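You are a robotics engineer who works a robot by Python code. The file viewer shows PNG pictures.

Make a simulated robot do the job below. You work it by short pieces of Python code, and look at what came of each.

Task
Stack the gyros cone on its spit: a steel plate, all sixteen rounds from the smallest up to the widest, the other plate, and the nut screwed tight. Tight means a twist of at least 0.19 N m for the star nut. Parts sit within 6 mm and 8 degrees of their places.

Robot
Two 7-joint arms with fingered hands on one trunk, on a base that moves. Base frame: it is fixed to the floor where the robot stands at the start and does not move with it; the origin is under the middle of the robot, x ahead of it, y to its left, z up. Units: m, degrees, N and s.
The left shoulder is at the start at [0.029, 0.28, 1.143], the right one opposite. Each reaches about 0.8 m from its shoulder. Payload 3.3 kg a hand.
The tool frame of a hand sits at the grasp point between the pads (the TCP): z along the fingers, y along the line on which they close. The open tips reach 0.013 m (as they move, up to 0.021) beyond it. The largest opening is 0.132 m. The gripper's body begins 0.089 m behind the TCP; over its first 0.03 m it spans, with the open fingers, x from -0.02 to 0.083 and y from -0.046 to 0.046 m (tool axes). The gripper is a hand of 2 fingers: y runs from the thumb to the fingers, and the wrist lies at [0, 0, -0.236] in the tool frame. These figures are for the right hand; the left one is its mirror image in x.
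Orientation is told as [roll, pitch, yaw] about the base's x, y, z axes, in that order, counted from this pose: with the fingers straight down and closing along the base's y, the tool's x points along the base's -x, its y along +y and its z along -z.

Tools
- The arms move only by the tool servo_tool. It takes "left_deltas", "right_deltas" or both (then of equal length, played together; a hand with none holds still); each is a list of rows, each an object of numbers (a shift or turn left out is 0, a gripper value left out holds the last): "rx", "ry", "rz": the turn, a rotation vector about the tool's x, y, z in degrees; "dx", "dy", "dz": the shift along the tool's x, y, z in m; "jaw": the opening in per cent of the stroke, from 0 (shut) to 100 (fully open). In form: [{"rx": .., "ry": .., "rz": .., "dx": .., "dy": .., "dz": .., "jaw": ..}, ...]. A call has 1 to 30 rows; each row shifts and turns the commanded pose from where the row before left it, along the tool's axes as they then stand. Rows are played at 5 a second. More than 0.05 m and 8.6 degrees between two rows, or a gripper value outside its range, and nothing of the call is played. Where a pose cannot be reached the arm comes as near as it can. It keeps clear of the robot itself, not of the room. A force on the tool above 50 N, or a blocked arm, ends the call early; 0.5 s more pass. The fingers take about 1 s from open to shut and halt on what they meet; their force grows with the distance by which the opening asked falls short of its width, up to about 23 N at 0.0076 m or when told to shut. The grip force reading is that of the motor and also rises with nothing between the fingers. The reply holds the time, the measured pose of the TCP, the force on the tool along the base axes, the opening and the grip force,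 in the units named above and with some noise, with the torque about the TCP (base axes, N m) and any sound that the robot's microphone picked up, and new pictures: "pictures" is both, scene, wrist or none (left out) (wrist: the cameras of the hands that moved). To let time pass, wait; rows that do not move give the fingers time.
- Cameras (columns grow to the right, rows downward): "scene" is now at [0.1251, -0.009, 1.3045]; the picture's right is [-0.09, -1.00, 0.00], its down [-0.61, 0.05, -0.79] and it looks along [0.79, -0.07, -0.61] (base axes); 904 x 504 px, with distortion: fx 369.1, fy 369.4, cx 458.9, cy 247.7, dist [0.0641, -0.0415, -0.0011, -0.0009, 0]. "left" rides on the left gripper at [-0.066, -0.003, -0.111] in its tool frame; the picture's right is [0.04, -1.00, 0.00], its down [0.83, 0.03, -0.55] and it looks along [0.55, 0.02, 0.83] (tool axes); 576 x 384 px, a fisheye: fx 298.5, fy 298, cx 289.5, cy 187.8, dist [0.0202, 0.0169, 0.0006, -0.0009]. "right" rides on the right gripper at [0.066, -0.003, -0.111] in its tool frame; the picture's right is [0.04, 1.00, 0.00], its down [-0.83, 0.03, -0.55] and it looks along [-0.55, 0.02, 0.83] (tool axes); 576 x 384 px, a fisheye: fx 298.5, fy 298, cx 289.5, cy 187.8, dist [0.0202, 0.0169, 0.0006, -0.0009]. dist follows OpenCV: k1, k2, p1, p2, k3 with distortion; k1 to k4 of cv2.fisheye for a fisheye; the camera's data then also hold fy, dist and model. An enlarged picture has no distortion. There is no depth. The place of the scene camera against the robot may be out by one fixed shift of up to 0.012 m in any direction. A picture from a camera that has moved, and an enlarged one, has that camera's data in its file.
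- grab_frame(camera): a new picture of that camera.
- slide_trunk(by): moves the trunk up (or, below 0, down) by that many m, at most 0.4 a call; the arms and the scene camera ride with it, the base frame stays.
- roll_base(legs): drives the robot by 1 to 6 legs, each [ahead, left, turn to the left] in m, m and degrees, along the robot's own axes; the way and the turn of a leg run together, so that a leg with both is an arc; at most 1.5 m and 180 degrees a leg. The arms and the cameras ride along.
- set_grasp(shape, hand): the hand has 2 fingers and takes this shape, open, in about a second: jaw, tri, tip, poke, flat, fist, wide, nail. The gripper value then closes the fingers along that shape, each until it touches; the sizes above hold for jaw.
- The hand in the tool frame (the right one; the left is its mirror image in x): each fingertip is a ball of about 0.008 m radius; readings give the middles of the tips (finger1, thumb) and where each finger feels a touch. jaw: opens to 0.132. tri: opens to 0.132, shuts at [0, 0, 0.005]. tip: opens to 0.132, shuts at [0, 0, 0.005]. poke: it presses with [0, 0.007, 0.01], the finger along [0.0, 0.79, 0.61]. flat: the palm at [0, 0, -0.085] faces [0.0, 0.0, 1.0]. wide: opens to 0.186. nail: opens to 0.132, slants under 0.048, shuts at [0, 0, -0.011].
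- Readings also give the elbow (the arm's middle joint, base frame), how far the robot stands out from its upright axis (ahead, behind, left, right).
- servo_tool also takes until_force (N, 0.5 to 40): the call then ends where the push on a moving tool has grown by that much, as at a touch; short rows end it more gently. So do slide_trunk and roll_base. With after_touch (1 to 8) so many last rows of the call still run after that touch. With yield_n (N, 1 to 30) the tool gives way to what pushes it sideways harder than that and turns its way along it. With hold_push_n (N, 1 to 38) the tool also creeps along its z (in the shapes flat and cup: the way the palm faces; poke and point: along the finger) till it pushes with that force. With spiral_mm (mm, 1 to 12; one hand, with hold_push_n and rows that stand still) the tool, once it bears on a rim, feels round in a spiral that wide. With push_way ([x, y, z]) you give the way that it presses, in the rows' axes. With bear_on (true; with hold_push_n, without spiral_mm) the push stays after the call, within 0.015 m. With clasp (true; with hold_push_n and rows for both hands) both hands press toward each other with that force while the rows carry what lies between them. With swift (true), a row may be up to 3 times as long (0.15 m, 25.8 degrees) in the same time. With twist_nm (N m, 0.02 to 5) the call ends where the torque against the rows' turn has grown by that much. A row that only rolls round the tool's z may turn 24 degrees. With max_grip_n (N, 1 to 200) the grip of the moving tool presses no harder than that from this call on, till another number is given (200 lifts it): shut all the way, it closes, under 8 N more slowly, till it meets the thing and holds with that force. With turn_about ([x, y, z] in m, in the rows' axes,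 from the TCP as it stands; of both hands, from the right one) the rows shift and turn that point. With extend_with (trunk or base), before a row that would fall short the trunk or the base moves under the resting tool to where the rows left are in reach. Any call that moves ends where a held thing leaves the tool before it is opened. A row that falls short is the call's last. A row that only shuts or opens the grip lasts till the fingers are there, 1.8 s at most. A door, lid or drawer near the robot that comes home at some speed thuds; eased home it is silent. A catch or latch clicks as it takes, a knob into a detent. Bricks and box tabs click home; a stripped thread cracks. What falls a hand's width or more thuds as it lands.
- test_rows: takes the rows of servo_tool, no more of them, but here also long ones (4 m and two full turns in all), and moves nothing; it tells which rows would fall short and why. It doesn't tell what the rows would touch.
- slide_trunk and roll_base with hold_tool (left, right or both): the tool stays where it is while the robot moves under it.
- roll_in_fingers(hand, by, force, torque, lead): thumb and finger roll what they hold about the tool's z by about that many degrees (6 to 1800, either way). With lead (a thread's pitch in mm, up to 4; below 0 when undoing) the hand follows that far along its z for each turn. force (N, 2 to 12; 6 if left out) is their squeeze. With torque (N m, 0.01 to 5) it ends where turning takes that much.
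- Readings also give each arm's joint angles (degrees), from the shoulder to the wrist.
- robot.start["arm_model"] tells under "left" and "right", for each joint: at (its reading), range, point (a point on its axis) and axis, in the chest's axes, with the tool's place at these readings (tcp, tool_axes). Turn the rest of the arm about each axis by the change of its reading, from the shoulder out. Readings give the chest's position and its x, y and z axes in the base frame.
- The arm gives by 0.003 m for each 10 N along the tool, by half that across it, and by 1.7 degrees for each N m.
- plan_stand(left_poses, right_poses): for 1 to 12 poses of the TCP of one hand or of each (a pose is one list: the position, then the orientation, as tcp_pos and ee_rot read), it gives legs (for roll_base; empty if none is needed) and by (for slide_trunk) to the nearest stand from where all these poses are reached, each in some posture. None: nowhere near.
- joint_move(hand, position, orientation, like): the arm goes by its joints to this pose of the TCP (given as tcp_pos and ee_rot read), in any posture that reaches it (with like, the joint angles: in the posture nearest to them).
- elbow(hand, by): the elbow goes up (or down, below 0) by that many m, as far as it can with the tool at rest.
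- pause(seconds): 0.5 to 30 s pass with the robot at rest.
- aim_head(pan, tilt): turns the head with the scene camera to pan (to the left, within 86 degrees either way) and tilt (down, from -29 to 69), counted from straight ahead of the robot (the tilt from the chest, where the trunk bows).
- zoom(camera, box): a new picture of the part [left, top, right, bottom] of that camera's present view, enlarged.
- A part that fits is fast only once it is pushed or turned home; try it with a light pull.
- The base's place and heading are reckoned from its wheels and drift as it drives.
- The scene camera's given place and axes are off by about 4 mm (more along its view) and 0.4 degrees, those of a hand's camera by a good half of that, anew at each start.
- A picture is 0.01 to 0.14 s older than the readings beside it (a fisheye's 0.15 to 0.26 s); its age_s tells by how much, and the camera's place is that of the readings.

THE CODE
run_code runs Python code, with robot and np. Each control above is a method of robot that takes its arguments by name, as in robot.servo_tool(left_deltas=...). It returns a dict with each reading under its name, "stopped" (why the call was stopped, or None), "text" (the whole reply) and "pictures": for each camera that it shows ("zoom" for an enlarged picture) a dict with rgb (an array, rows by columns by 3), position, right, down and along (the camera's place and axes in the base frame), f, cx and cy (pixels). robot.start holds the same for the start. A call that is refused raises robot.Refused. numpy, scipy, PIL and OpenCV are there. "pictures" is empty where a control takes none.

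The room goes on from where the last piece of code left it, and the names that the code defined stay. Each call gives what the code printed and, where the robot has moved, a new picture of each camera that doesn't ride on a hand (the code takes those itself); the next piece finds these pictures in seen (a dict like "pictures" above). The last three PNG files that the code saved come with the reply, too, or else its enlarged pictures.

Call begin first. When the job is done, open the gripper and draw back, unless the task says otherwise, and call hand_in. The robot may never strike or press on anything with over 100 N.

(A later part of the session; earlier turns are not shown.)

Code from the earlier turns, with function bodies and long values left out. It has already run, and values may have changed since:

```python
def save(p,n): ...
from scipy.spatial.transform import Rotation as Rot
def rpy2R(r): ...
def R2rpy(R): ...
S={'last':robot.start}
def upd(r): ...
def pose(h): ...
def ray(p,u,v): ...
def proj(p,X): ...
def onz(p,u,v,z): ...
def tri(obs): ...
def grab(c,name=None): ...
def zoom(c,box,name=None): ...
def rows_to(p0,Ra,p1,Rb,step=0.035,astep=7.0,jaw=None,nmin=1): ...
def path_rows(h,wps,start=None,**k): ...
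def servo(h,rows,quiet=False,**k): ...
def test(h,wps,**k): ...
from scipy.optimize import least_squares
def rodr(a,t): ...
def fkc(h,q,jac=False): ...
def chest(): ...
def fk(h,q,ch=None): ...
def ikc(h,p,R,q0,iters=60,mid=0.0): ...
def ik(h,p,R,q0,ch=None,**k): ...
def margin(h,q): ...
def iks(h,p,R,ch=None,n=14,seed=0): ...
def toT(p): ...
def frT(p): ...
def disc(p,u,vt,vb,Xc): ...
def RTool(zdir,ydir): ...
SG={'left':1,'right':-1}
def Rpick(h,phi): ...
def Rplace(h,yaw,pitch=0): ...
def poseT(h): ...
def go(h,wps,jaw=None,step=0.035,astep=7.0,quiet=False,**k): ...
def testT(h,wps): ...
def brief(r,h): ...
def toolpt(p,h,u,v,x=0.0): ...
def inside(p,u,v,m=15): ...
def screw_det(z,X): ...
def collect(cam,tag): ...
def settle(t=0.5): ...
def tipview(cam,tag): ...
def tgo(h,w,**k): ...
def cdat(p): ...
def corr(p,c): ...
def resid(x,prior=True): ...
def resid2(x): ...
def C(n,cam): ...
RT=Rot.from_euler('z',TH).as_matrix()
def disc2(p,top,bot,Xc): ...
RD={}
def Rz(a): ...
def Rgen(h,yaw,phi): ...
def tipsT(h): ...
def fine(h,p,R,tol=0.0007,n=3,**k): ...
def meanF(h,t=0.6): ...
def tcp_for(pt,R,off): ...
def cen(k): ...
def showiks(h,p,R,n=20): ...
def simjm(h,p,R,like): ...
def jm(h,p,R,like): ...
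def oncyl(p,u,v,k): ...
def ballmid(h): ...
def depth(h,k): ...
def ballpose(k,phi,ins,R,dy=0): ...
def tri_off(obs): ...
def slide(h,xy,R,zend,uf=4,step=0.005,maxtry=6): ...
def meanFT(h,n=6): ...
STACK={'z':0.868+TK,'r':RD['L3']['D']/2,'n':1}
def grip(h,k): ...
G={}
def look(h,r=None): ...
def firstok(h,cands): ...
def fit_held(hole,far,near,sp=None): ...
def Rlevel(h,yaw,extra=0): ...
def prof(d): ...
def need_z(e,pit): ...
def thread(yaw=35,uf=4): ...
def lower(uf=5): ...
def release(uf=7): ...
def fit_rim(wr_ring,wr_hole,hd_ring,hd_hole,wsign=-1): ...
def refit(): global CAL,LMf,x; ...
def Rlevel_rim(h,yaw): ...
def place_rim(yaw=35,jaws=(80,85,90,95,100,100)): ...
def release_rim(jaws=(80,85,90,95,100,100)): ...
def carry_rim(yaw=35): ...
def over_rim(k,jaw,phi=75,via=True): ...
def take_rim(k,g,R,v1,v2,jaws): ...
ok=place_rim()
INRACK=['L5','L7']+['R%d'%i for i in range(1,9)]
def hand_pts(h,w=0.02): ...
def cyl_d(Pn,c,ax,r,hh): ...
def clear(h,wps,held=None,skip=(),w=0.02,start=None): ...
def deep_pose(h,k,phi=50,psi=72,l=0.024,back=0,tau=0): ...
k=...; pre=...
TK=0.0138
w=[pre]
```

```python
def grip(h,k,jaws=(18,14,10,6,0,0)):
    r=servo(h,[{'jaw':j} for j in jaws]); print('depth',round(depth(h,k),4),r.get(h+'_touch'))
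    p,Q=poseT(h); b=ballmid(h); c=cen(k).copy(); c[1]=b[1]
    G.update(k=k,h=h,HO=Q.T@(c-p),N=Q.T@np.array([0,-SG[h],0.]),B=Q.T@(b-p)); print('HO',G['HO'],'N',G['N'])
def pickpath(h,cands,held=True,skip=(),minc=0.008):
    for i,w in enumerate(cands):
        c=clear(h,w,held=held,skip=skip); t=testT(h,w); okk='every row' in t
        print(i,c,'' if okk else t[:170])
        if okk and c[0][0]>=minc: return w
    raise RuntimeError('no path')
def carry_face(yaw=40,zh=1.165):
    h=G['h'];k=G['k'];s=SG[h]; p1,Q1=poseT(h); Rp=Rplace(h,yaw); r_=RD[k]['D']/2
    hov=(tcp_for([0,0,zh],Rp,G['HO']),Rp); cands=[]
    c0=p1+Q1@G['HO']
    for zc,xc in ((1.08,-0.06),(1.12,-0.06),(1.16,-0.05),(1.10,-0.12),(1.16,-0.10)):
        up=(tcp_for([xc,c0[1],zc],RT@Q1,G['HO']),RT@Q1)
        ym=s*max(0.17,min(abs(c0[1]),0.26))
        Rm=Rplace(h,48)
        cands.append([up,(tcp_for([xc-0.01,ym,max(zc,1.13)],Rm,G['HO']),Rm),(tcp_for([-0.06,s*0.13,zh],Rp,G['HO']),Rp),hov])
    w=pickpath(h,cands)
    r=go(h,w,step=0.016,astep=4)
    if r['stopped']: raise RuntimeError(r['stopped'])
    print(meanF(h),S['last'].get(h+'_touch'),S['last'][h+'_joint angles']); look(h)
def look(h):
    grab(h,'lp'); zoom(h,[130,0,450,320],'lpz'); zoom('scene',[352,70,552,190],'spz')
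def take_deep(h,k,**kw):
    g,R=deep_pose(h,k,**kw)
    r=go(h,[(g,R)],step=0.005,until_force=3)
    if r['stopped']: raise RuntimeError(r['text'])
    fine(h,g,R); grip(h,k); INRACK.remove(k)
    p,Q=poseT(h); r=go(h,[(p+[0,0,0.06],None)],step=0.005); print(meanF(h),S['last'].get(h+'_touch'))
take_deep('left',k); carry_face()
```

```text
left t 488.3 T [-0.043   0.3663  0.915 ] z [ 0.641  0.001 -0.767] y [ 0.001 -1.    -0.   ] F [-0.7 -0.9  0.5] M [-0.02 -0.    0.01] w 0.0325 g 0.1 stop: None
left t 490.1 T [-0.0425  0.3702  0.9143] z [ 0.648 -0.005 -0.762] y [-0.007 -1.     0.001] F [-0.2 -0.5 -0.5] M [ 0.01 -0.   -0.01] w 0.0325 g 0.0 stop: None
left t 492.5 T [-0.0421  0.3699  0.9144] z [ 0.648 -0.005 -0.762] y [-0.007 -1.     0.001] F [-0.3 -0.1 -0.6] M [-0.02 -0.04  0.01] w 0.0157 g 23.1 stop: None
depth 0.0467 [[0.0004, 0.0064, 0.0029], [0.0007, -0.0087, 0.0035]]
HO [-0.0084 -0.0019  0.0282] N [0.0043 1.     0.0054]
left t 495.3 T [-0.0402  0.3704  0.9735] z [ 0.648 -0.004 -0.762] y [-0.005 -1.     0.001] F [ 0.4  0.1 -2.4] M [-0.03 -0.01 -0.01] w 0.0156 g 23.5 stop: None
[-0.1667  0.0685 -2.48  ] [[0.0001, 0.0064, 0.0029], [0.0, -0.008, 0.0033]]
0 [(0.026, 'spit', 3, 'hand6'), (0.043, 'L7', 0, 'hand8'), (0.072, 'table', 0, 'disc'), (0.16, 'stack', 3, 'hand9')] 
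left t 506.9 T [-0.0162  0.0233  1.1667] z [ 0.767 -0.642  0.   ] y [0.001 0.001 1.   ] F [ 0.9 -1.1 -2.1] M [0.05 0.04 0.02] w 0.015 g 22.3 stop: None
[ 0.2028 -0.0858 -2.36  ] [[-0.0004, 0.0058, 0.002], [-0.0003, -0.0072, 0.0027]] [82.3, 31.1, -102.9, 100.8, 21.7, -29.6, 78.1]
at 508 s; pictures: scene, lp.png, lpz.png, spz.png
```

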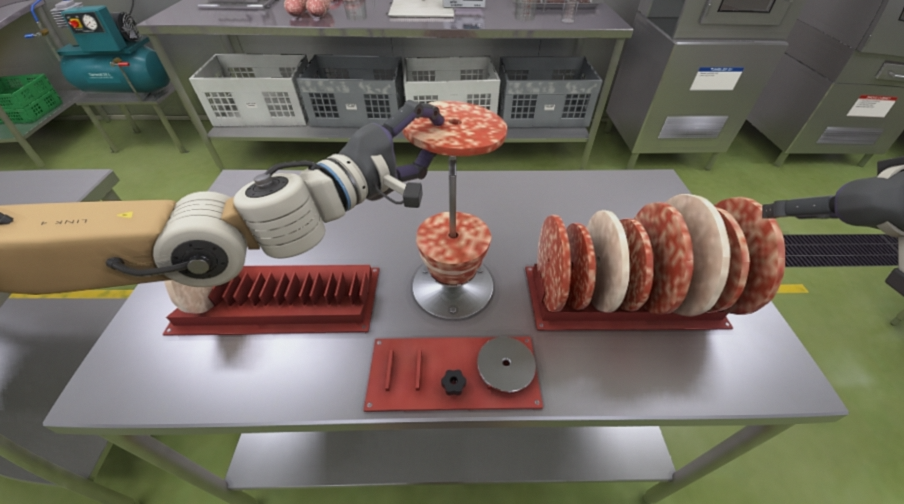

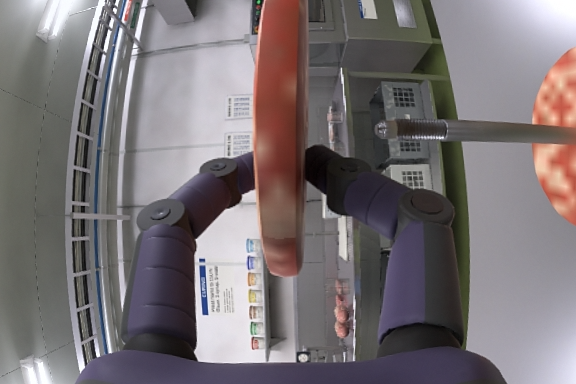

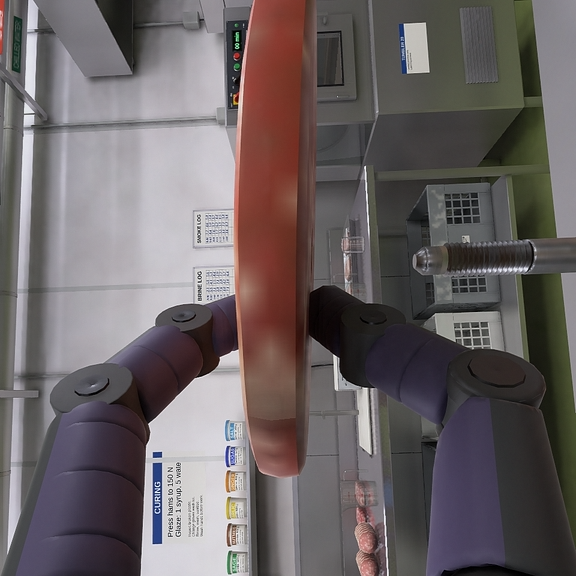

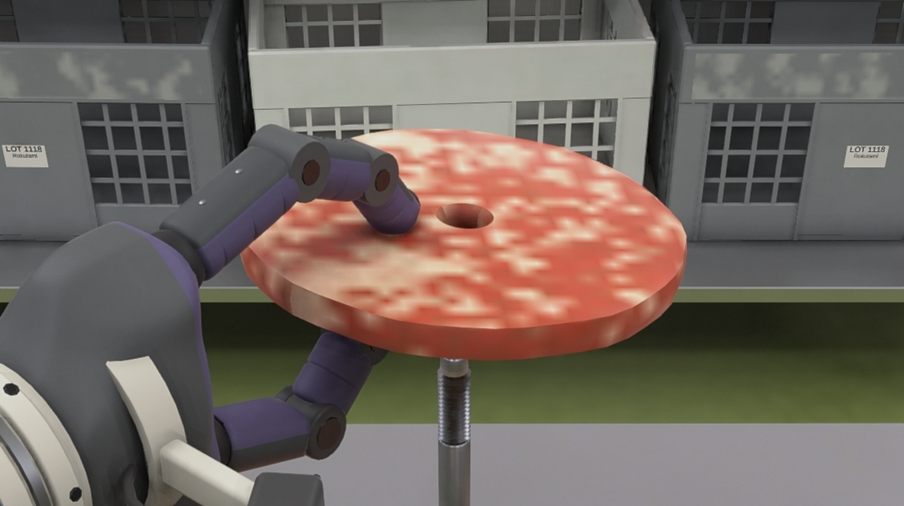

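```python
HB={'left':0.003,'right':0.003}
def fit_face(hole,ring,mid):
    h=G['h'];k=G['k'];r=RD[k]['D']/2; p,Q=poseT(h); B=ballmid(h)
    a_=C('lpz',h); b_=dict(C('spz','scene')); b_['position']=b_['position']+RT@np.array([HB[h],0,0])
    def res(x):
        c=frT(x[:3]); n=RT@np.array([x[3],x[4],1]); n/=np.linalg.norm(n); out=[]; c0=c+n*TK/2
        o,d=ray(b_,*hole); out+=list(np.cross(d,c0-o)/0.0007)
        for px in ring:
            o,d=ray(b_,*px); X=o+d*((c0-o)@n)/(d@n); out.append((np.linalg.norm(X-c0)-r+0.001)/0.003)
        for px in mid:
            o,d=ray(a_,*px); oo=o-c; oo_=oo-n*(oo@n); dd=d-n*(d@n); A=dd@dd;Bq=oo_@dd;Cc=oo_@oo_-r*r
            t=(-Bq-np.sqrt(max(Bq*Bq-A*Cc,0)))/A; out.append(((o+t*d-c)@n)/0.0007)
        out.append(((frT(B)-c)@n)/0.0007)
        return np.array(out)
    s=least_squares(res,np.r_[p+Q@G['HO'],0,0],x_scale=[.001]*3+[.02]*2); n=np.array([s.x[3],s.x[4],1]); n/=np.linalg.norm(n)
    old=G['HO']; G.update(HO=Q.T@(s.x[:3]-p),N=Q.T@n,B=Q.T@(B-p)); print('centre',s.x[:3],'tilt',np.degrees(np.arccos(n[2])).round(1),'HO',G['HO'],'was',old,'N',G['N'],s.fun.round(1))
fit_face((465,215),[(450,129),(480,327),(242,243),(686,237)],[(283,20),(275,200),(276,400)])
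```

```text
centre [-0.0002 -0.0034  1.1625] tilt 4.2 HO [-0.0101 -0.0042  0.0292] was [-0.0084 -0.0019  0.0282] N [-0.0303  0.9973  0.0667] [-0.2  0.6  0.2 -0.8  0.1  1.1  0.3 -0.2 -0.2  0.   0.5]
at 508 s; pictures: none, as the robot has not moved
```

```python
def e_along(b,back,r):
    b=b[:2]; Bq=b@back; return -Bq+np.sqrt(max(Bq*Bq-(b@b-r*r),0))
def thread(yaw=40,pit=0,uf=4,zlow=1.095):
    h=G['h']; Rp=Rplace(h,yaw,pit); G['Rp']=Rp
    fine(h,tcp_for([0,0,1.137],Rp,G['HO']),Rp)
    t=tcp_for([0,0,zlow],Rp,G['HO'])
    xy,ok=slide(h,t[:2],Rp,t[2],uf=uf,step=0.003,maxtry=4); G['xy']=xy
    return ok
def rel_z(Rp):
    Q=RT.T@Rp; pit=-np.degrees(np.arcsin(Q[2,2])); back=-Q[:2,2]/np.linalg.norm(Q[:2,2]); b=Q@(G['B']-G['HO']); e=e_along(b,back,STACK['r']+0.002)
    zb=STACK['z']+need_z(e,pit)+0.002; G.update(e=e,pit=pit); return zb-(Q@np.array([0,0,0.0045]))[2]
def lower(uf=5):
    h=G['h']; Rp=G['Rp']; zt=rel_z(Rp); print('e',G['e'],'pit',G['pit'],'z',zt)
    xy,ok=slide(h,G['xy'],Rp,zt,uf=uf,step=0.005); G['xy']=xy
    return ok
def release(uf=8):
    h=G['h']; k=G['k']
    r=servo(h,[{'jaw':7},{'jaw':10},{'jaw':12},{'jaw':14},{'jaw':14}],quiet=True); print('open',r.get(h+'_touch'),(np.array(r[h+'_ft_force'])@RT).round(1))
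    grab(h,'rel0')
    return withdraw(uf)
def withdraw(uf=8):
    h=G['h']; k=G['k']
    p,Q=poseT(h); b=ballmid(h); back=-Q[:2,2]/np.linalg.norm(Q[:2,2]); e=e_along(b,back,STACK['r']+0.002); w=[]
    z0=STACK['z']+0.002; dzb=b[2]-p[2]
    for s in np.arange(0.004,e+0.022,0.004):
        z=min(p[2],z0+need_z(max(e-s,-0.008),G['pit'])-dzb)
        w.append((np.r_[p[:2]+back*s,z],None))
    r=go(h,w,step=0.007,until_force=uf); print(r.get(h+'_touch'),[l for l in r['text'].split('\n') if 'sound' in l or 'heard' in l])
    if r['stopped']: return False
    p,Q=poseT(h); go(h,[(p+np.r_[back*0.025,0.0],None)],step=0.01,quiet=True)
    STACK.update(z=STACK['z']+TK,r=RD[k]['D']/2,n=STACK['n']+1); print(STACK)
    zoom(h,[130,0,450,320],'lpz'); zc=proj(C(grab('scene'),'scene'),frT([0,0,STACK['z']]))[0]; zoom('scene',[zc[0]-100,zc[1]-60,zc[0]+100,zc[1]+60],'spz')
    return True
print(thread() and lower() and release())
```

```text
left t 510.1 T [-0.0153  0.0266  1.1406] z [ 0.767 -0.642  0.005] y [0.    0.009 1.   ] F [-0.1  0.2 -2.5] M [ 0.04  0.07 -0.01] w 0.0151 g 22.9 stop: None
  slide [-0.015   0.0266  1.0984] [ 0.3  0.1 -2.4] 
e 0.0442472193810609 pit -0.0 z 1.0075596670499254
  slide [-0.0175  0.0259  1.009 ] [-0.2 -1.  -2. ] 
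open [[0.001, 0.0066, 0.0012], [-0.0009, -0.0109, 0.0059]] [-0.2 -0.2 -1.7]
left t 522.7 T [-0.0654  0.0665  0.9721] z [ 0.767 -0.642  0.002] y [-0.002 -0.     1.   ] F [0.9 0.5 0. ] M [ 0.   -0.02 -0.03] w 0.0177 g 0.1 stop: None
None []
{'z': 0.9653, 'r': 0.07283826070598258, 'n': 7}
True
at 524 s; pictures: scene, rel0.png, lpz.png, spz.png
```

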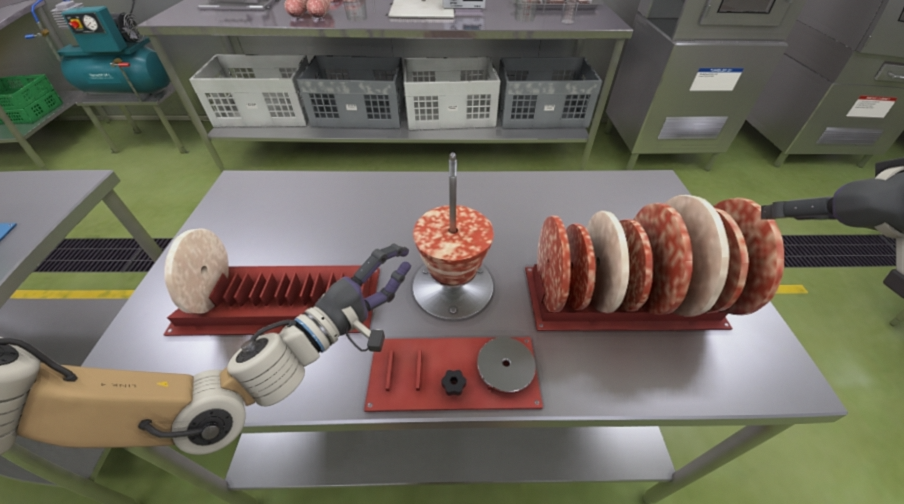

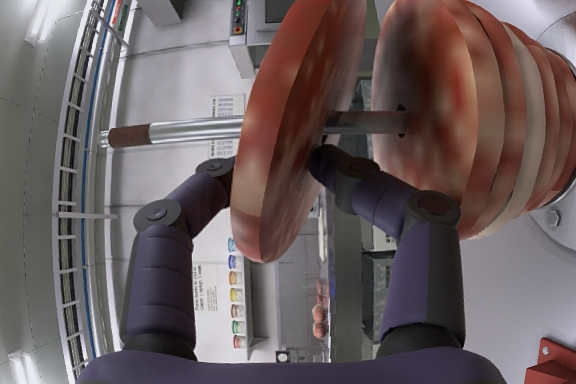

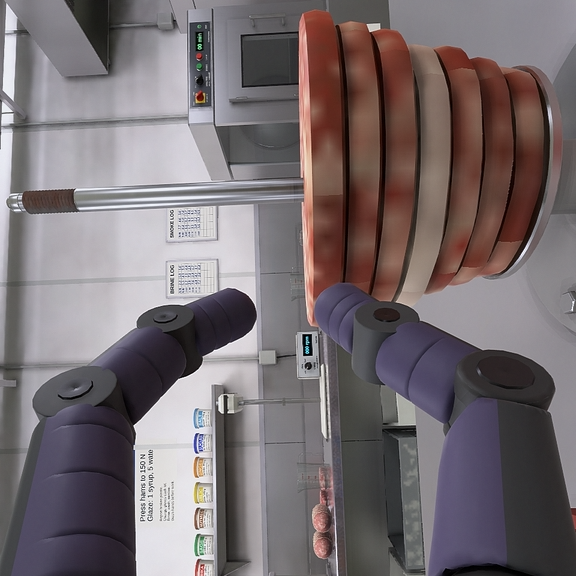

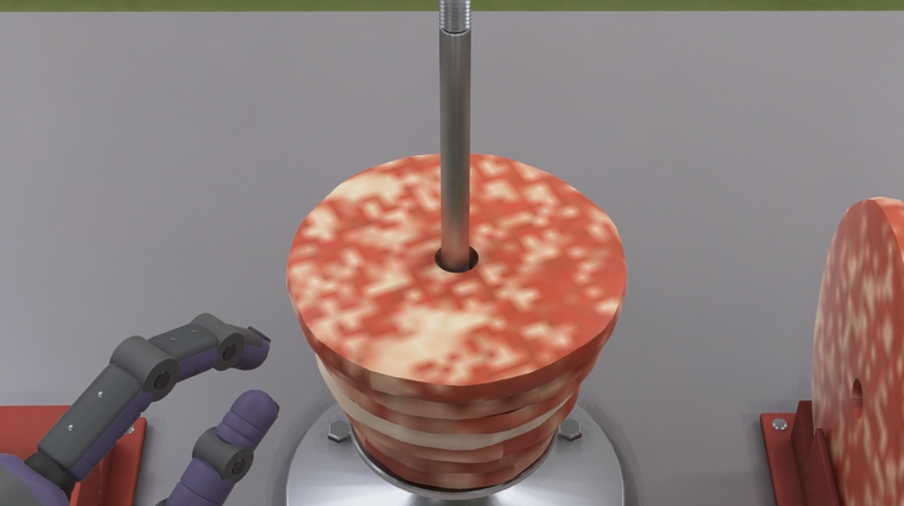

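```python
def zaxis(p_,u,v):
    o,d=ray(p_,u,v); o=toT(o); d=d@RT; t=-(o[:2]@d[:2])/(d[:2]@d[:2]); return o+t*d
a_=C('lpz','left'); print([zaxis(a_,*px) for px in ((304,190),(76,200),(8,202))])
def zrim(p_,u,v,r):
    o,d=ray(p_,u,v); o=toT(o); d=d@RT; A=d[:2]@d[:2];Bq=o[:2]@d[:2];Cc=o[:2]@o[:2]-r*r; t=(-Bq-np.sqrt(max(Bq*Bq-A*Cc,0)))/A; return (o+t*d)[2]
print([round(zrim(a_,u,190,RD[k_]['D']/2),4) for u,k_ in ((308,'L5'),(346,'L8'),(383,'L6'),(416,'L2'),(450,'L4'),(482,'L1'),(514,'L3'),(545,'L3'))])
k='L7'; pre=deep_pose('left',k,back=RD[k]['D']/2+0.0)
p,Q=poseT('left')
w=pickpath('left',[[(p+[-0.02,0.04,0.05],None),([-0.13,0.30,1.03],Rgen('left',15,35)),pre],[([-0.13,0.24,1.03],Rplace('left',30,30)),([-0.12,0.36,1.03],Rgen('left',10,45)),pre]],held=False)
r=go('left',w,jaw=24)
if r['stopped']: raise RuntimeError
fine('left',*pre); print(S['last']['left_joint angles'],tipsT('left')); grab('left','lp0')
take_deep('left',k); carry_face()
```

```text
[array([0.0001, 0.0003, 0.9618]), array([0.0001, 0.0002, 1.084 ]), array([-0.0001, -0.0003,  1.121 ])]
[np.float64(0.9621), np.float64(0.9477), np.float64(0.9331), np.float64(0.9195), np.float64(0.9048), np.float64(0.8905), np.float64(0.8755), np.float64(0.8627)]
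0 [(0.017, 'L7', 2, 'hand0'), (0.033, 'stack', 0, 'hand6'), (0.1, 'spit', 0, 'hand6'), (0.116, 'table', 0, 'hand9')] 
left t 528.8 T [-0.0889  0.4609  0.976 ] z [ 0.647 -0.002 -0.763] y [-0.004 -1.     0.   ] F [-0.2  0.3  0.3] M [-0.02  0.01 -0.01] w 0.0335 g 0.1 stop: None
left t 530.6 T [-0.091   0.4603  0.978 ] z [ 0.644 -0.008 -0.765] y [-0.004 -1.     0.008] F [0.1 0.2 0.2] M [-0.02  0.02  0.01] w 0.0335 g 0.1 stop: None
[102.1, 72.6, -118.7, 104.5, -35.9, -20.4, 24.8] [[-0.0876  0.4361  0.9741]
 [-0.0878  0.4853  0.9747]]
left t 534.3 T [-0.0396  0.4602  0.9186] z [ 0.64  -0.001 -0.768] y [-0.002 -1.     0.   ] F [ 0.7 -0.6  0.3] M [0.01 0.   0.01] w 0.0335 g 0.0 stop: None
left t 535.8 T [-0.0401  0.462   0.9169] z [ 0.645 -0.005 -0.764] y [-0.007 -1.     0.001] F [ 0.4 -0.5  0.1] M [-0.    0.01  0.03] w 0.0335 g 0.1 stop: None
left t 537.6 T [-0.0398  0.462   0.9173] z [ 0.647 -0.005 -0.763] y [-0.007 -1.     0.001] F [-0.   0.1 -0.2] M [ 0.04  0.03 -0.01] w 0.0185 g 23.3 stop: None
depth 0.0516 [[0.0003, 0.006, 0.0019], [0.0001, -0.0082, 0.0024]]
HO [-0.0092 -0.0012  0.0257] N [0.0043 1.     0.0054]
left t 540.4 T [-0.0397  0.4608  0.9798] z [ 0.647 -0.005 -0.763] y [-0.007 -1.     0.001] F [-0.2 -0.2 -2.3] M [-0.    0.02  0.02] w 0.0184 g 22.6 stop: None
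[ 0.0636 -0.0525 -2.3   ] [[0.0004, 0.0068, 0.0026], [-0.0001, -0.0079, 0.0021]]
0 [(0.024, 'spit', 3, 'hand6'), (0.075, 'table', 0, 'disc'), (0.145, 'stack', 3, 'hand9'), (0.196, 'R1', 3, 'disc')] 
left t 552.8 T [-0.0106  0.0243  1.1611] z [ 0.768 -0.64  -0.005] y [ 0.001 -0.007  1.   ] F [ 0.7 -1.1 -2.5] M [0.03 0.05 0.  ] w 0.0179 g 22.5 stop: None
[ 0.2125 -0.3674 -2.34  ] [[-0.0001, 0.0054, 0.002], [-0.0001, -0.007, 0.0027]] [80.9, 30.8, -101.5, 99.2, 20.7, -28.5, 77.4]
at 553 s; pictures: scene, lp.png, lpz.png, spz.png
```

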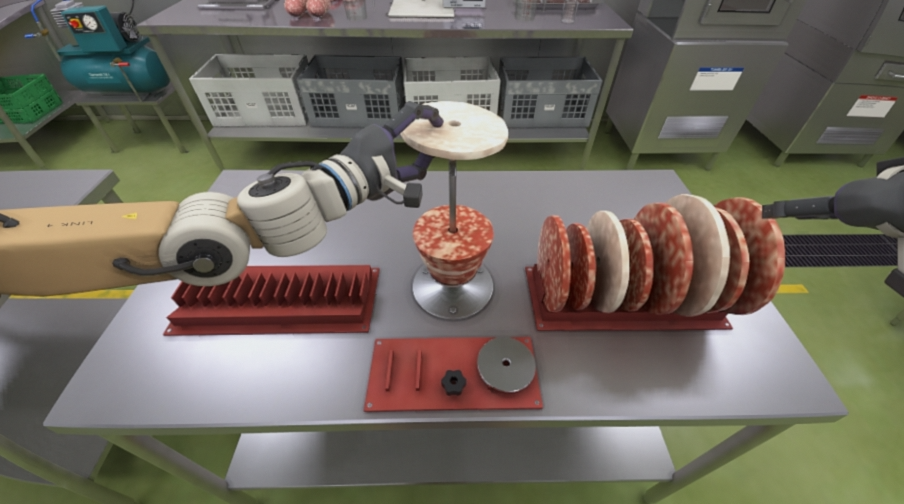

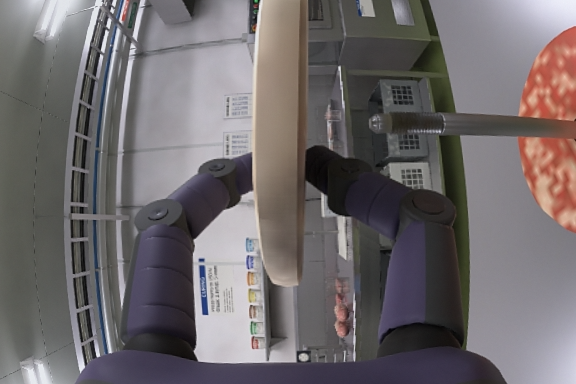

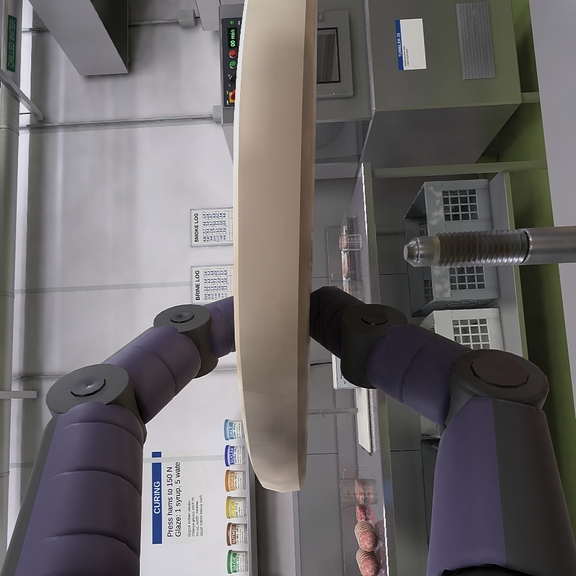

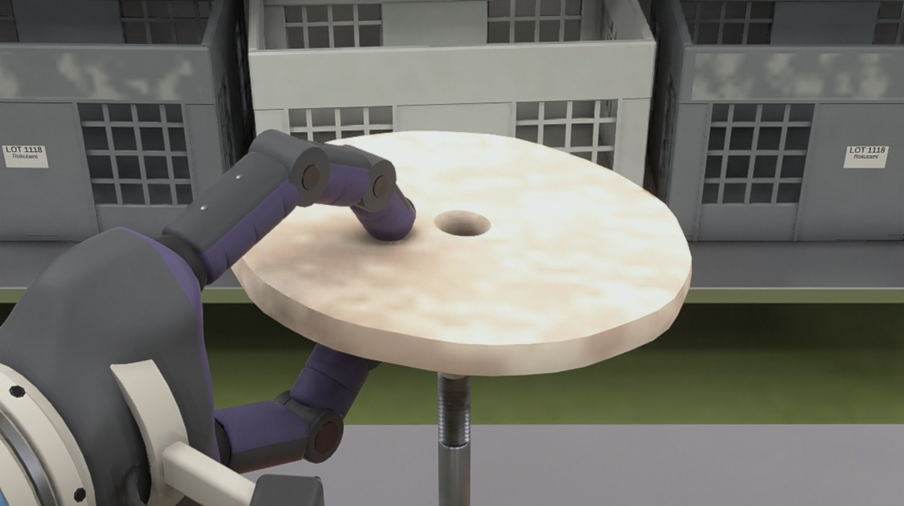

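```python
TK=0.014; STACK['z']=0.963
fit_face((462,223),[(440,131),(500,345),(233,255),(691,258)],[(280,20),(274,200),(275,400)])
ok=thread() and lower() and release(); print(ok)
if ok:
    p,Q=poseT('left'); tgo('left',[(p+[-0.03,0.05,0.04],None),([-0.14,0.30,1.06],Rplace('left',35,10))]); print(S['last']['left_joint angles'])
    zoom('scene',[515,185,795,340],'zR4')
```

```text
centre [ 0.0046 -0.0024  1.1576] tilt 4.4 HO [-0.0105 -0.0032  0.0286] was [-0.0092 -0.0012  0.0257] N [-0.0245  0.9976  0.065 ] [-0.3  0.8  0.2 -0.   0.8  0.9  0.2  0.   0.1  0.6 -1. ]
left t 555.3 T [-0.016   0.0257  1.1393] z [ 0.767 -0.642  0.   ] y [0.001 0.001 1.   ] F [ 0.2  1.2 -3.3] M [0.05 0.03 0.  ] w 0.0179 g 23.3 stop: None
  slide [-0.0138  0.027   1.0987] [ 0.6  0.1 -2.5] 
e 0.047469556405907304 pit -0.0 z 1.02
  slide [-0.0147  0.0267  1.0199] [ 0.7 -0.8 -1.7] 
open [[0.0009, 0.0068, 0.001], [-0.0015, -0.0105, 0.0059]] [ 0.2  1.6 -0.5]
left t 568.0 T [-0.069   0.0699  0.9837] z [ 0.768 -0.64   0.003] y [-0.002  0.004  1.   ] F [0.1 0.5 0. ] M [-0.02 -0.   -0.02] w 0.018 g 0.0 stop: None
None []
{'z': 0.977, 'r': 0.07684216852924353, 'n': 8}
True
left t 571.9 T [-0.1384  0.2995  1.0602] z [ 0.808 -0.563 -0.174] y [ 0.144 -0.098  0.985] F [ 0.1 -0.3 -1.2] M [ 0.03 -0.03  0.02] w 0.0197 g 0.1 stop: None
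[74.8, 82.9, -116.8, 121.9, 27.1, -2.0, 67.4]
at 572 s; pictures: scene, lpz.png, spz.png, zR4.png
```

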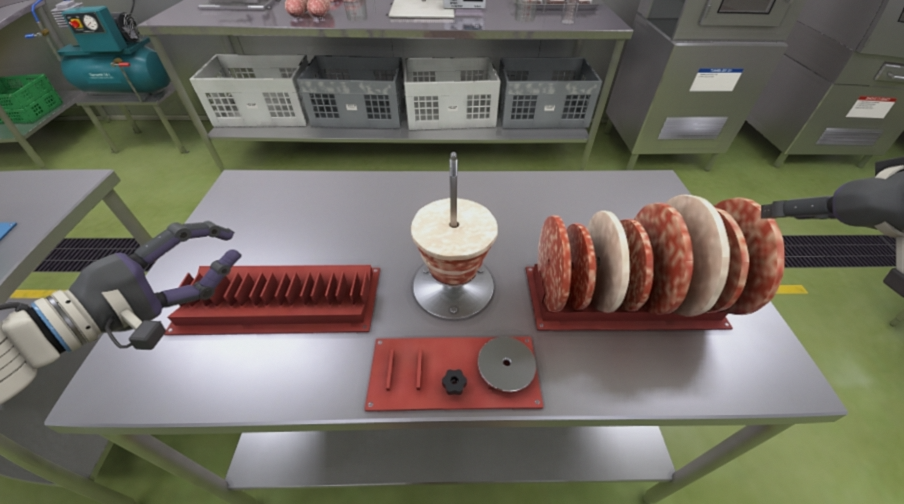

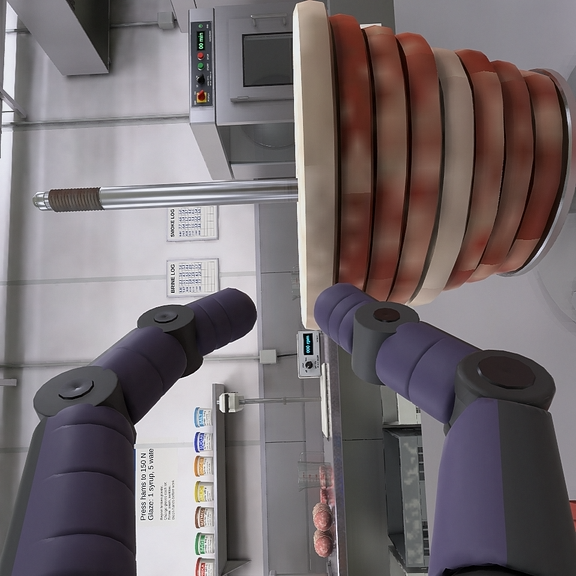

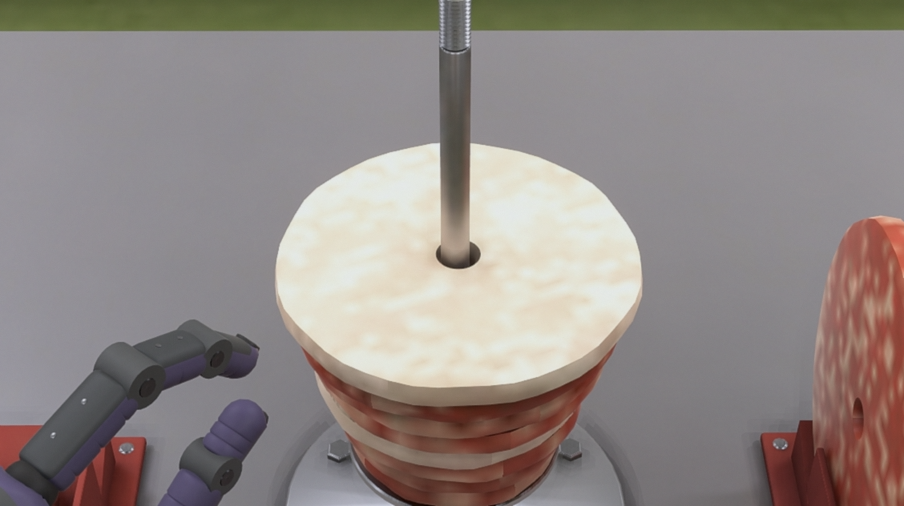

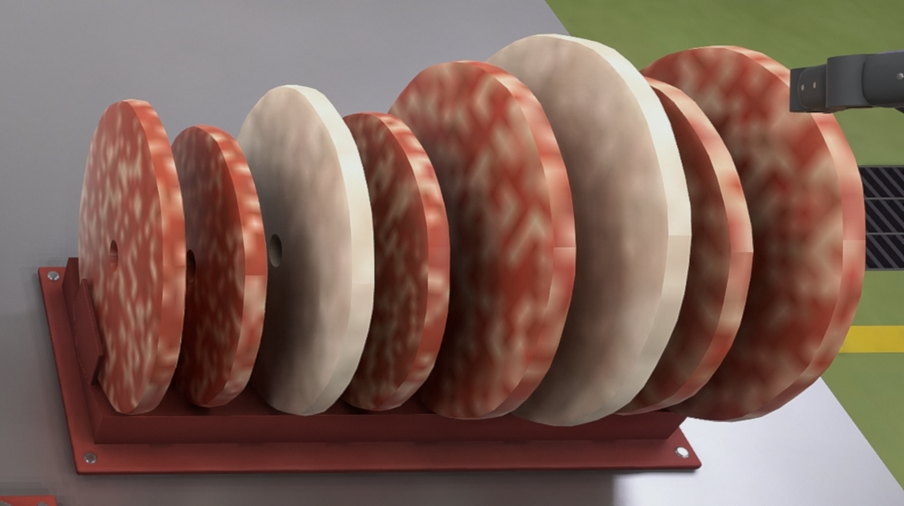

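```python
def top_pose(h,k,ins,phi=75,tau=0,dy=0):
    R=Rpick(h,phi)@Rot.from_euler('x',tau,degrees=True).as_matrix(); f=np.radians(phi); a=np.array([np.cos(f),0,-np.sin(f)])
    return tcp_for(cen(k)+[0,dy,0]-a*(RD[k]['D']/2-ins),R,np.array([0,0,0.005])),R
k='R2'; h='right'; pre=top_pose(h,k,-0.045)
w=pickpath(h,[[([-0.10,-0.30,1.10],Rpick(h,60)),pre]],held=False)
print(testT(h,w+[top_pose(h,k,0.055)])[:150])
r=go(h,w,jaw=14); fine(h,*pre); print(S['last']['right_joint angles'],tipsT(h))
grab(h,'lp'); zoom(h,[150,20,430,300],'lpz')
```

```text
0 [(0.022, 'R3', 1, 'hand6'), (0.028, 'R1', 1, 'hand0'), (0.038, 'R2', 1, 'hand0'), (0.065, 'R4', 1, 'hand7')] 
every row is in reach
right fingertips at the last pose, as now bent (base frame): [[0.972, -0.203, 0.921], [0.987, -0.235, 0.921]]
right t 574.1 T [-0.0629 -0.2306  1.0227] z [ 0.259  0.002 -0.966] y [0.003 1.    0.003] F [-0.3 -0.8  0.8] M [-0.01  0.    0.01] w 0.0195 g 0.1 stop: None
right t 576.4 T [-0.065  -0.2304  1.0216] z [ 0.257 -0.001 -0.966] y [0.002 1.    0.   ] F [-0.1  0.3 -0.1] M [-0.03  0.03  0.  ] w 0.0195 g 0.1 stop: None
[107.5, 20.9, -109.9, 72.8, -71.8, 7.4, 51.9] [[-0.0638 -0.2142  1.0165]
 [-0.0637 -0.2484  1.0167]]
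at 576 s; pictures: scene, lp.png, lpz.png
```

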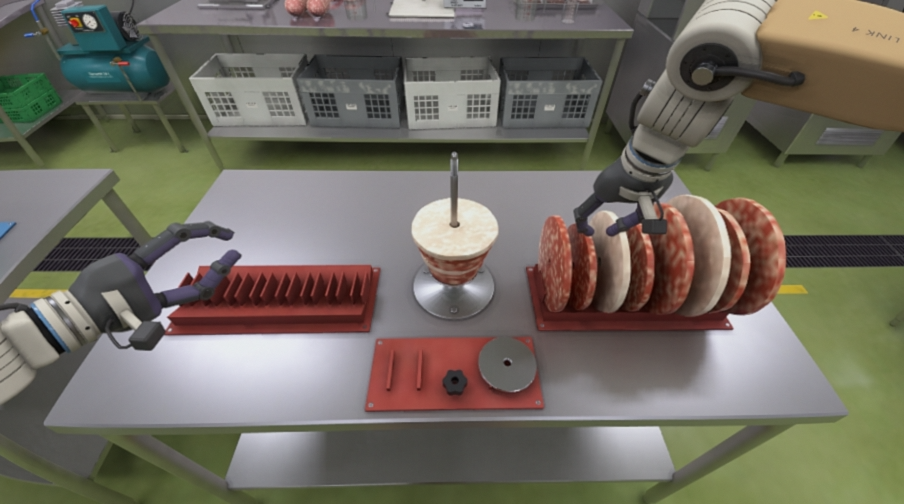

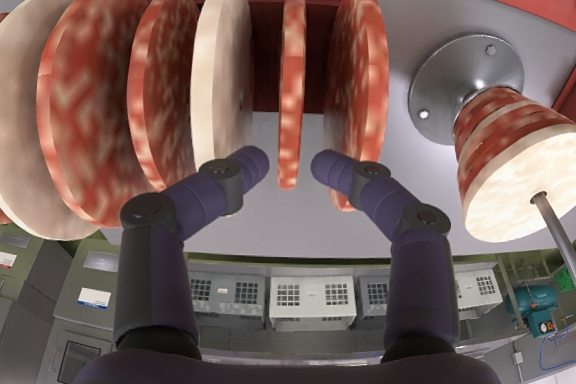

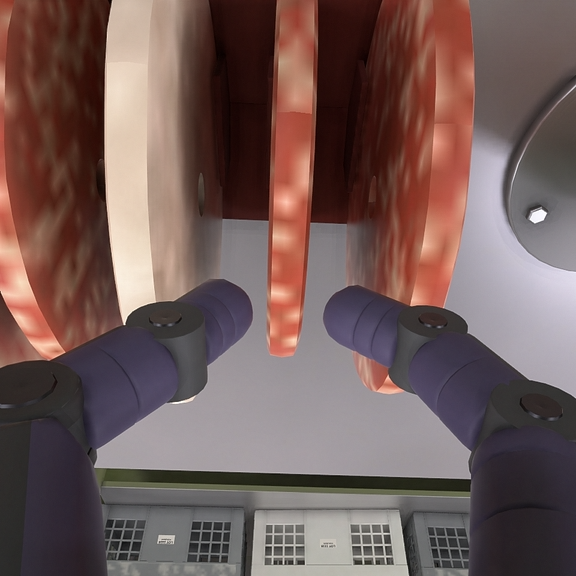

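```python
a_=C('lpz',h); A,B=oncyl(a_,271,220,k),oncyl(a_,311,220,k); print(A,B,(A[1]+B[1])/2,cen(k)); print(oncyl(a_,107,220,'R3'),oncyl(a_,152,220,'R3'),oncyl(a_,426,220,'R1'),oncyl(a_,463,220,'R1'))
dy=float(np.clip((A[1]+B[1])/2-cen(k)[1],-0.003,0.003))
def wedge(h,k,ins,phi=75,tau=0,dy=0,uf=3,step=0.002):
    g,R=top_pose(h,k,ins,phi,tau,dy); r=go(h,[(g,R)],step=step,until_force=uf); print('depth',round(depth(h,k),4),r.get(h+'_touch'),r[h+'_fingertips']); return r
r=wedge(h,k,-0.004,dy=dy,step=0.004)
if not r['stopped']: r=wedge(h,k,0.03,dy=dy)
zoom(h,[150,20,430,300],'lpz'); zoom('scene',[500,170,700,330],'spz')
```

```text
[-0.0616 -0.2356  0.9705] [-0.0621 -0.2225  0.9703] -0.22902314721863715 [-0.0302 -0.2305  0.896 ]
[-0.0732 -0.2814  0.9909] [-0.0737 -0.2687  0.9907] [-0.072  -0.1891  0.9828] [-0.0724 -0.178   0.9826]
right t 579.1 T [-0.0519 -0.2278  0.9839] z [ 0.262 -0.002 -0.965] y [ 0.003  1.    -0.002] F [ 0.2 -1.  -0.7] M [-0.   -0.01 -0.01] w 0.0195 g 0.1 stop: None
depth -0.0046 None [[0.0001, 0.0162, 0.0052], [-0.0001, -0.018, 0.0051]]
right t 581.7 T [-0.0497 -0.2291  0.968 ] z [ 0.262 -0.004 -0.965] y [ 0.003  1.    -0.003] F [-0.3 -0.1 -0.5] M [-0.04  0.01 -0.02] w 0.0166 g 0.1 stop: stopped in row 11 (right hand): the force on the tool changed by as much as was asked; the commanded pose now lies on the row's line, as far along as the tool got
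depth 0.0118 [None, [0.0002, -0.0499, -0.032]] [[0.0003, 0.0181, 0.006], [-0.0001, -0.018, 0.0051]]
at 582 s; pictures: scene, lpz.png, spz.png
```

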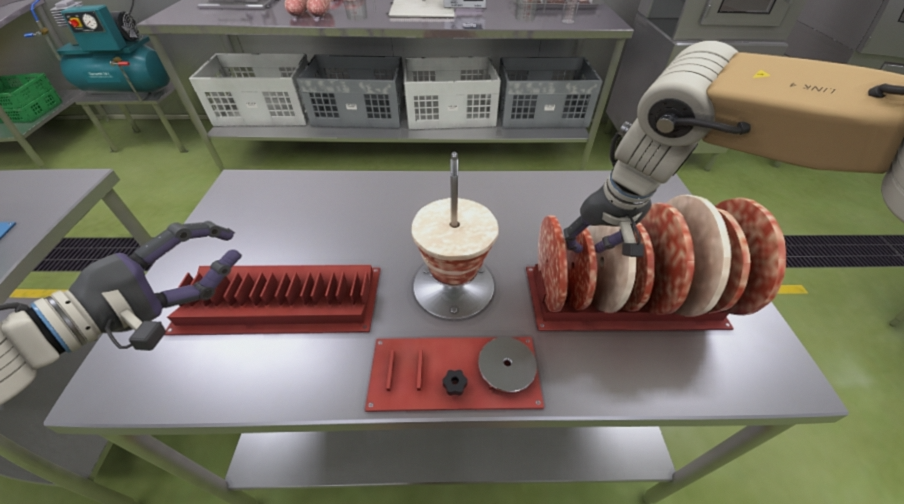

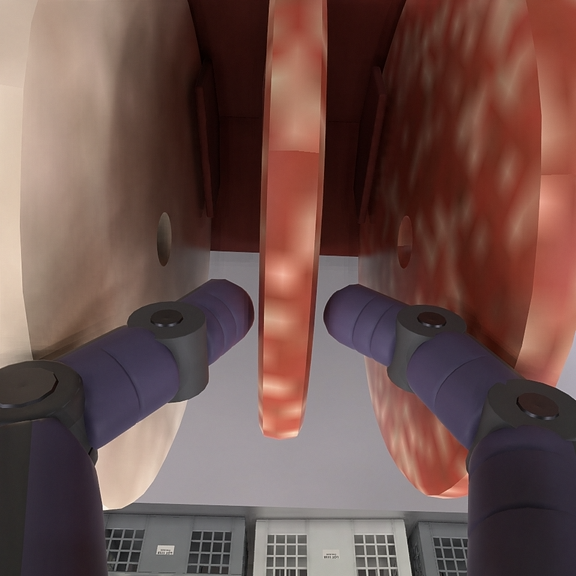

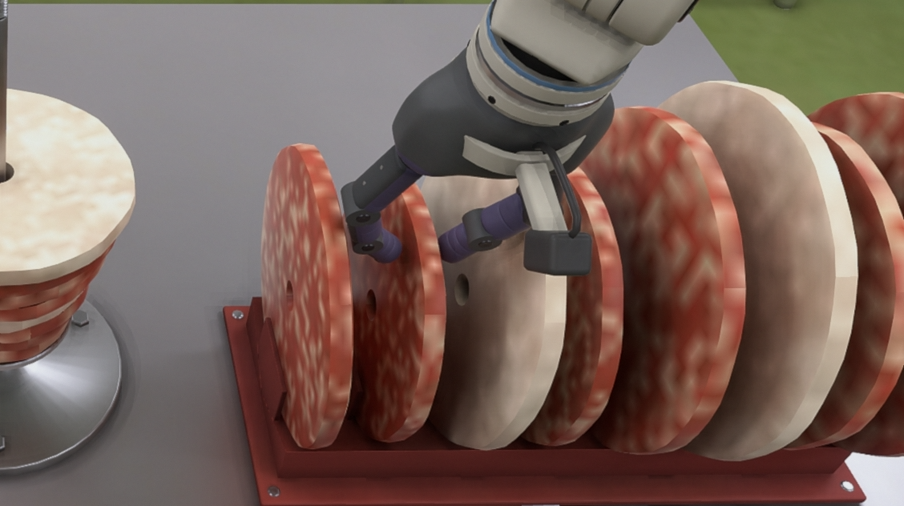

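```python
g,R=top_pose(h,k,0.011,75,3,dy+0.002); go(h,[(g,R)],step=0.002,astep=1.5,jaw=12)
r=wedge(h,k,0.045,tau=3,dy=dy+0.002,uf=4)
zoom(h,[150,20,430,300],'lpz'); zoom('scene',[500,170,700,330],'spz')
```

```text
right t 582.6 T [-0.049  -0.2282  0.9691] z [ 0.259 -0.045 -0.965] y [ 0.012  0.999 -0.044] F [-1.4 -2.2  0.6] M [0.05 0.01 0.  ] w 0.0158 g 0.0 stop: None
right t 583.7 T [-0.049  -0.2289  0.9672] z [ 0.259 -0.042 -0.965] y [ 0.013  0.999 -0.04 ] F [ 0.5 -3.7  0.4] M [0.11 0.04 0.  ] w 0.0169 g 0.0 stop: stopped in row 3 (right hand): the force on the tool changed by as much as was asked; the commanded pose now lies on the row's line, as far along as the tool got
depth 0.0119 [[-0.0001, 0.0476, -0.026], None] [[-0.0002, 0.0156, 0.0053], [0.0005, -0.017, 0.0042]]
at 584 s; pictures: scene, lpz.png, spz.png
```

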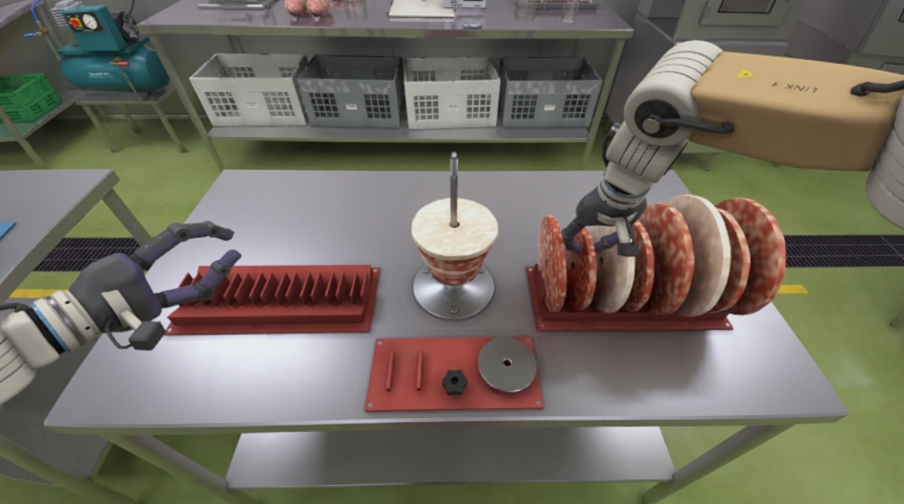

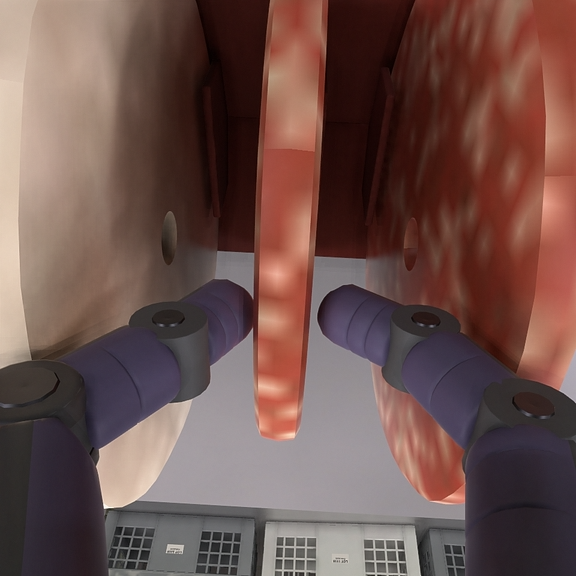

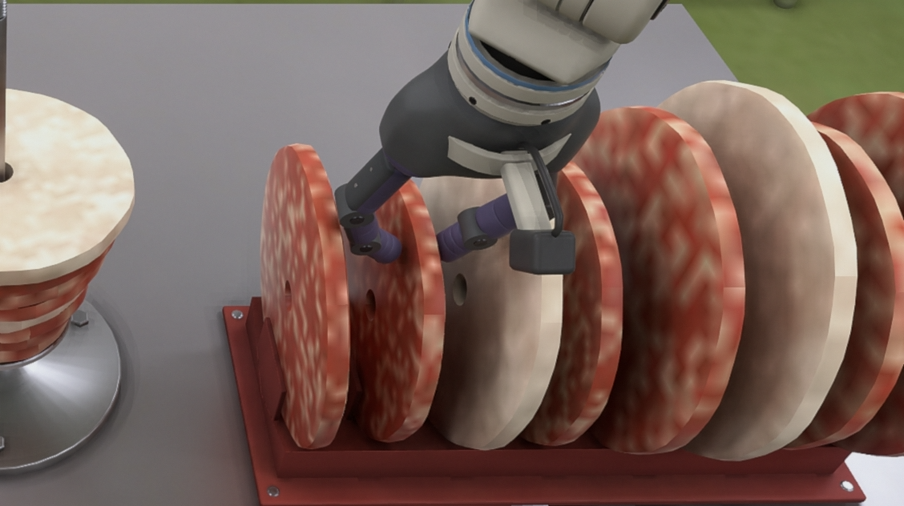

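```python
g,R=top_pose(h,k,0.012,75,0.5,dy+0.001); go(h,[(g,R)],step=0.002,astep=1.5,jaw=11.5)
r=wedge(h,k,0.017,tau=0.5,dy=dy+0.001,uf=3,step=0.001)
grip(h,k,jaws=(8,4,0,0)); INRACK.remove(k)
p,Q=poseT(h); go(h,[(p+[0,0,0.012],None)],step=0.003); print(meanF(h),S['last'].get(h+'_touch'))
go(h,[(p+[0,0,0.05],None)],step=0.005); print(meanF(h),S['last'].get(h+'_touch'))
zoom(h,[150,20,430,300],'lpz'); zoom('scene',[500,170,700,330],'spz')
```

```text
right t 584.2 T [-0.05   -0.2279  0.9662] z [ 0.259 -0.018 -0.966] y [ 0.005  1.    -0.017] F [-0.  -3.8  0.3] M [0.06 0.01 0.02] w 0.0164 g 0.0 stop: None
right t 585.6 T [-0.0493 -0.2276  0.9657] z [ 0.257 -0.005 -0.966] y [-0.     1.    -0.005] F [-0.  -3.5  0.7] M [0.11 0.02 0.04] w 0.0141 g 0.1 stop: stopped in row 5 (right hand): the force on the tool changed by as much as was asked; the commanded pose now lies on the row's line, as far along as the tool got
depth 0.0134 [[-0.0003, 0.0467, -0.025], None] [[0.0004, 0.0165, 0.0049], [-0.0004, -0.0156, 0.0048]]
right t 586.8 T [-0.0496 -0.2271  0.9652] z [ 0.257 -0.005 -0.966] y [-0.     1.    -0.005] F [ 0.2 -0.3 -0.6] M [ 0.08 -0.   -0.02] w 0.0117 g 22.4 stop: None
depth 0.0126 [[0.0003, 0.0084, 0.0041], [-0.0005, -0.0064, 0.0049]]
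HO [-0.001   0.0009  0.0719] N [-0.0013  1.     -0.0049]
right t 588.0 T [-0.0502 -0.2262  0.9791] z [ 0.255 -0.007 -0.967] y [ 0.     1.    -0.007] F [ 0.   0.1 -3.1] M [ 0.04  0.05 -0.02] w 0.0117 g 23.1 stop: None
[ 0.1247  0.0291 -2.97  ] [[0.0003, 0.0079, 0.0039], [0.0005, -0.0059, 0.0039]]
right t 590.7 T [-0.0493 -0.2272  1.0147] z [ 0.255 -0.007 -0.967] y [ 0.     1.    -0.007] F [ 0.  -0.1 -2.3] M [0.01 0.04 0.02] w 0.0117 g 22.7 stop: None
[ 0.0244 -0.1114 -3.11  ] [[0.0003, 0.0081, 0.004], [0.0, -0.0049, 0.0036]]
at 591 s; pictures: scene, lpz.png, spz.png
```

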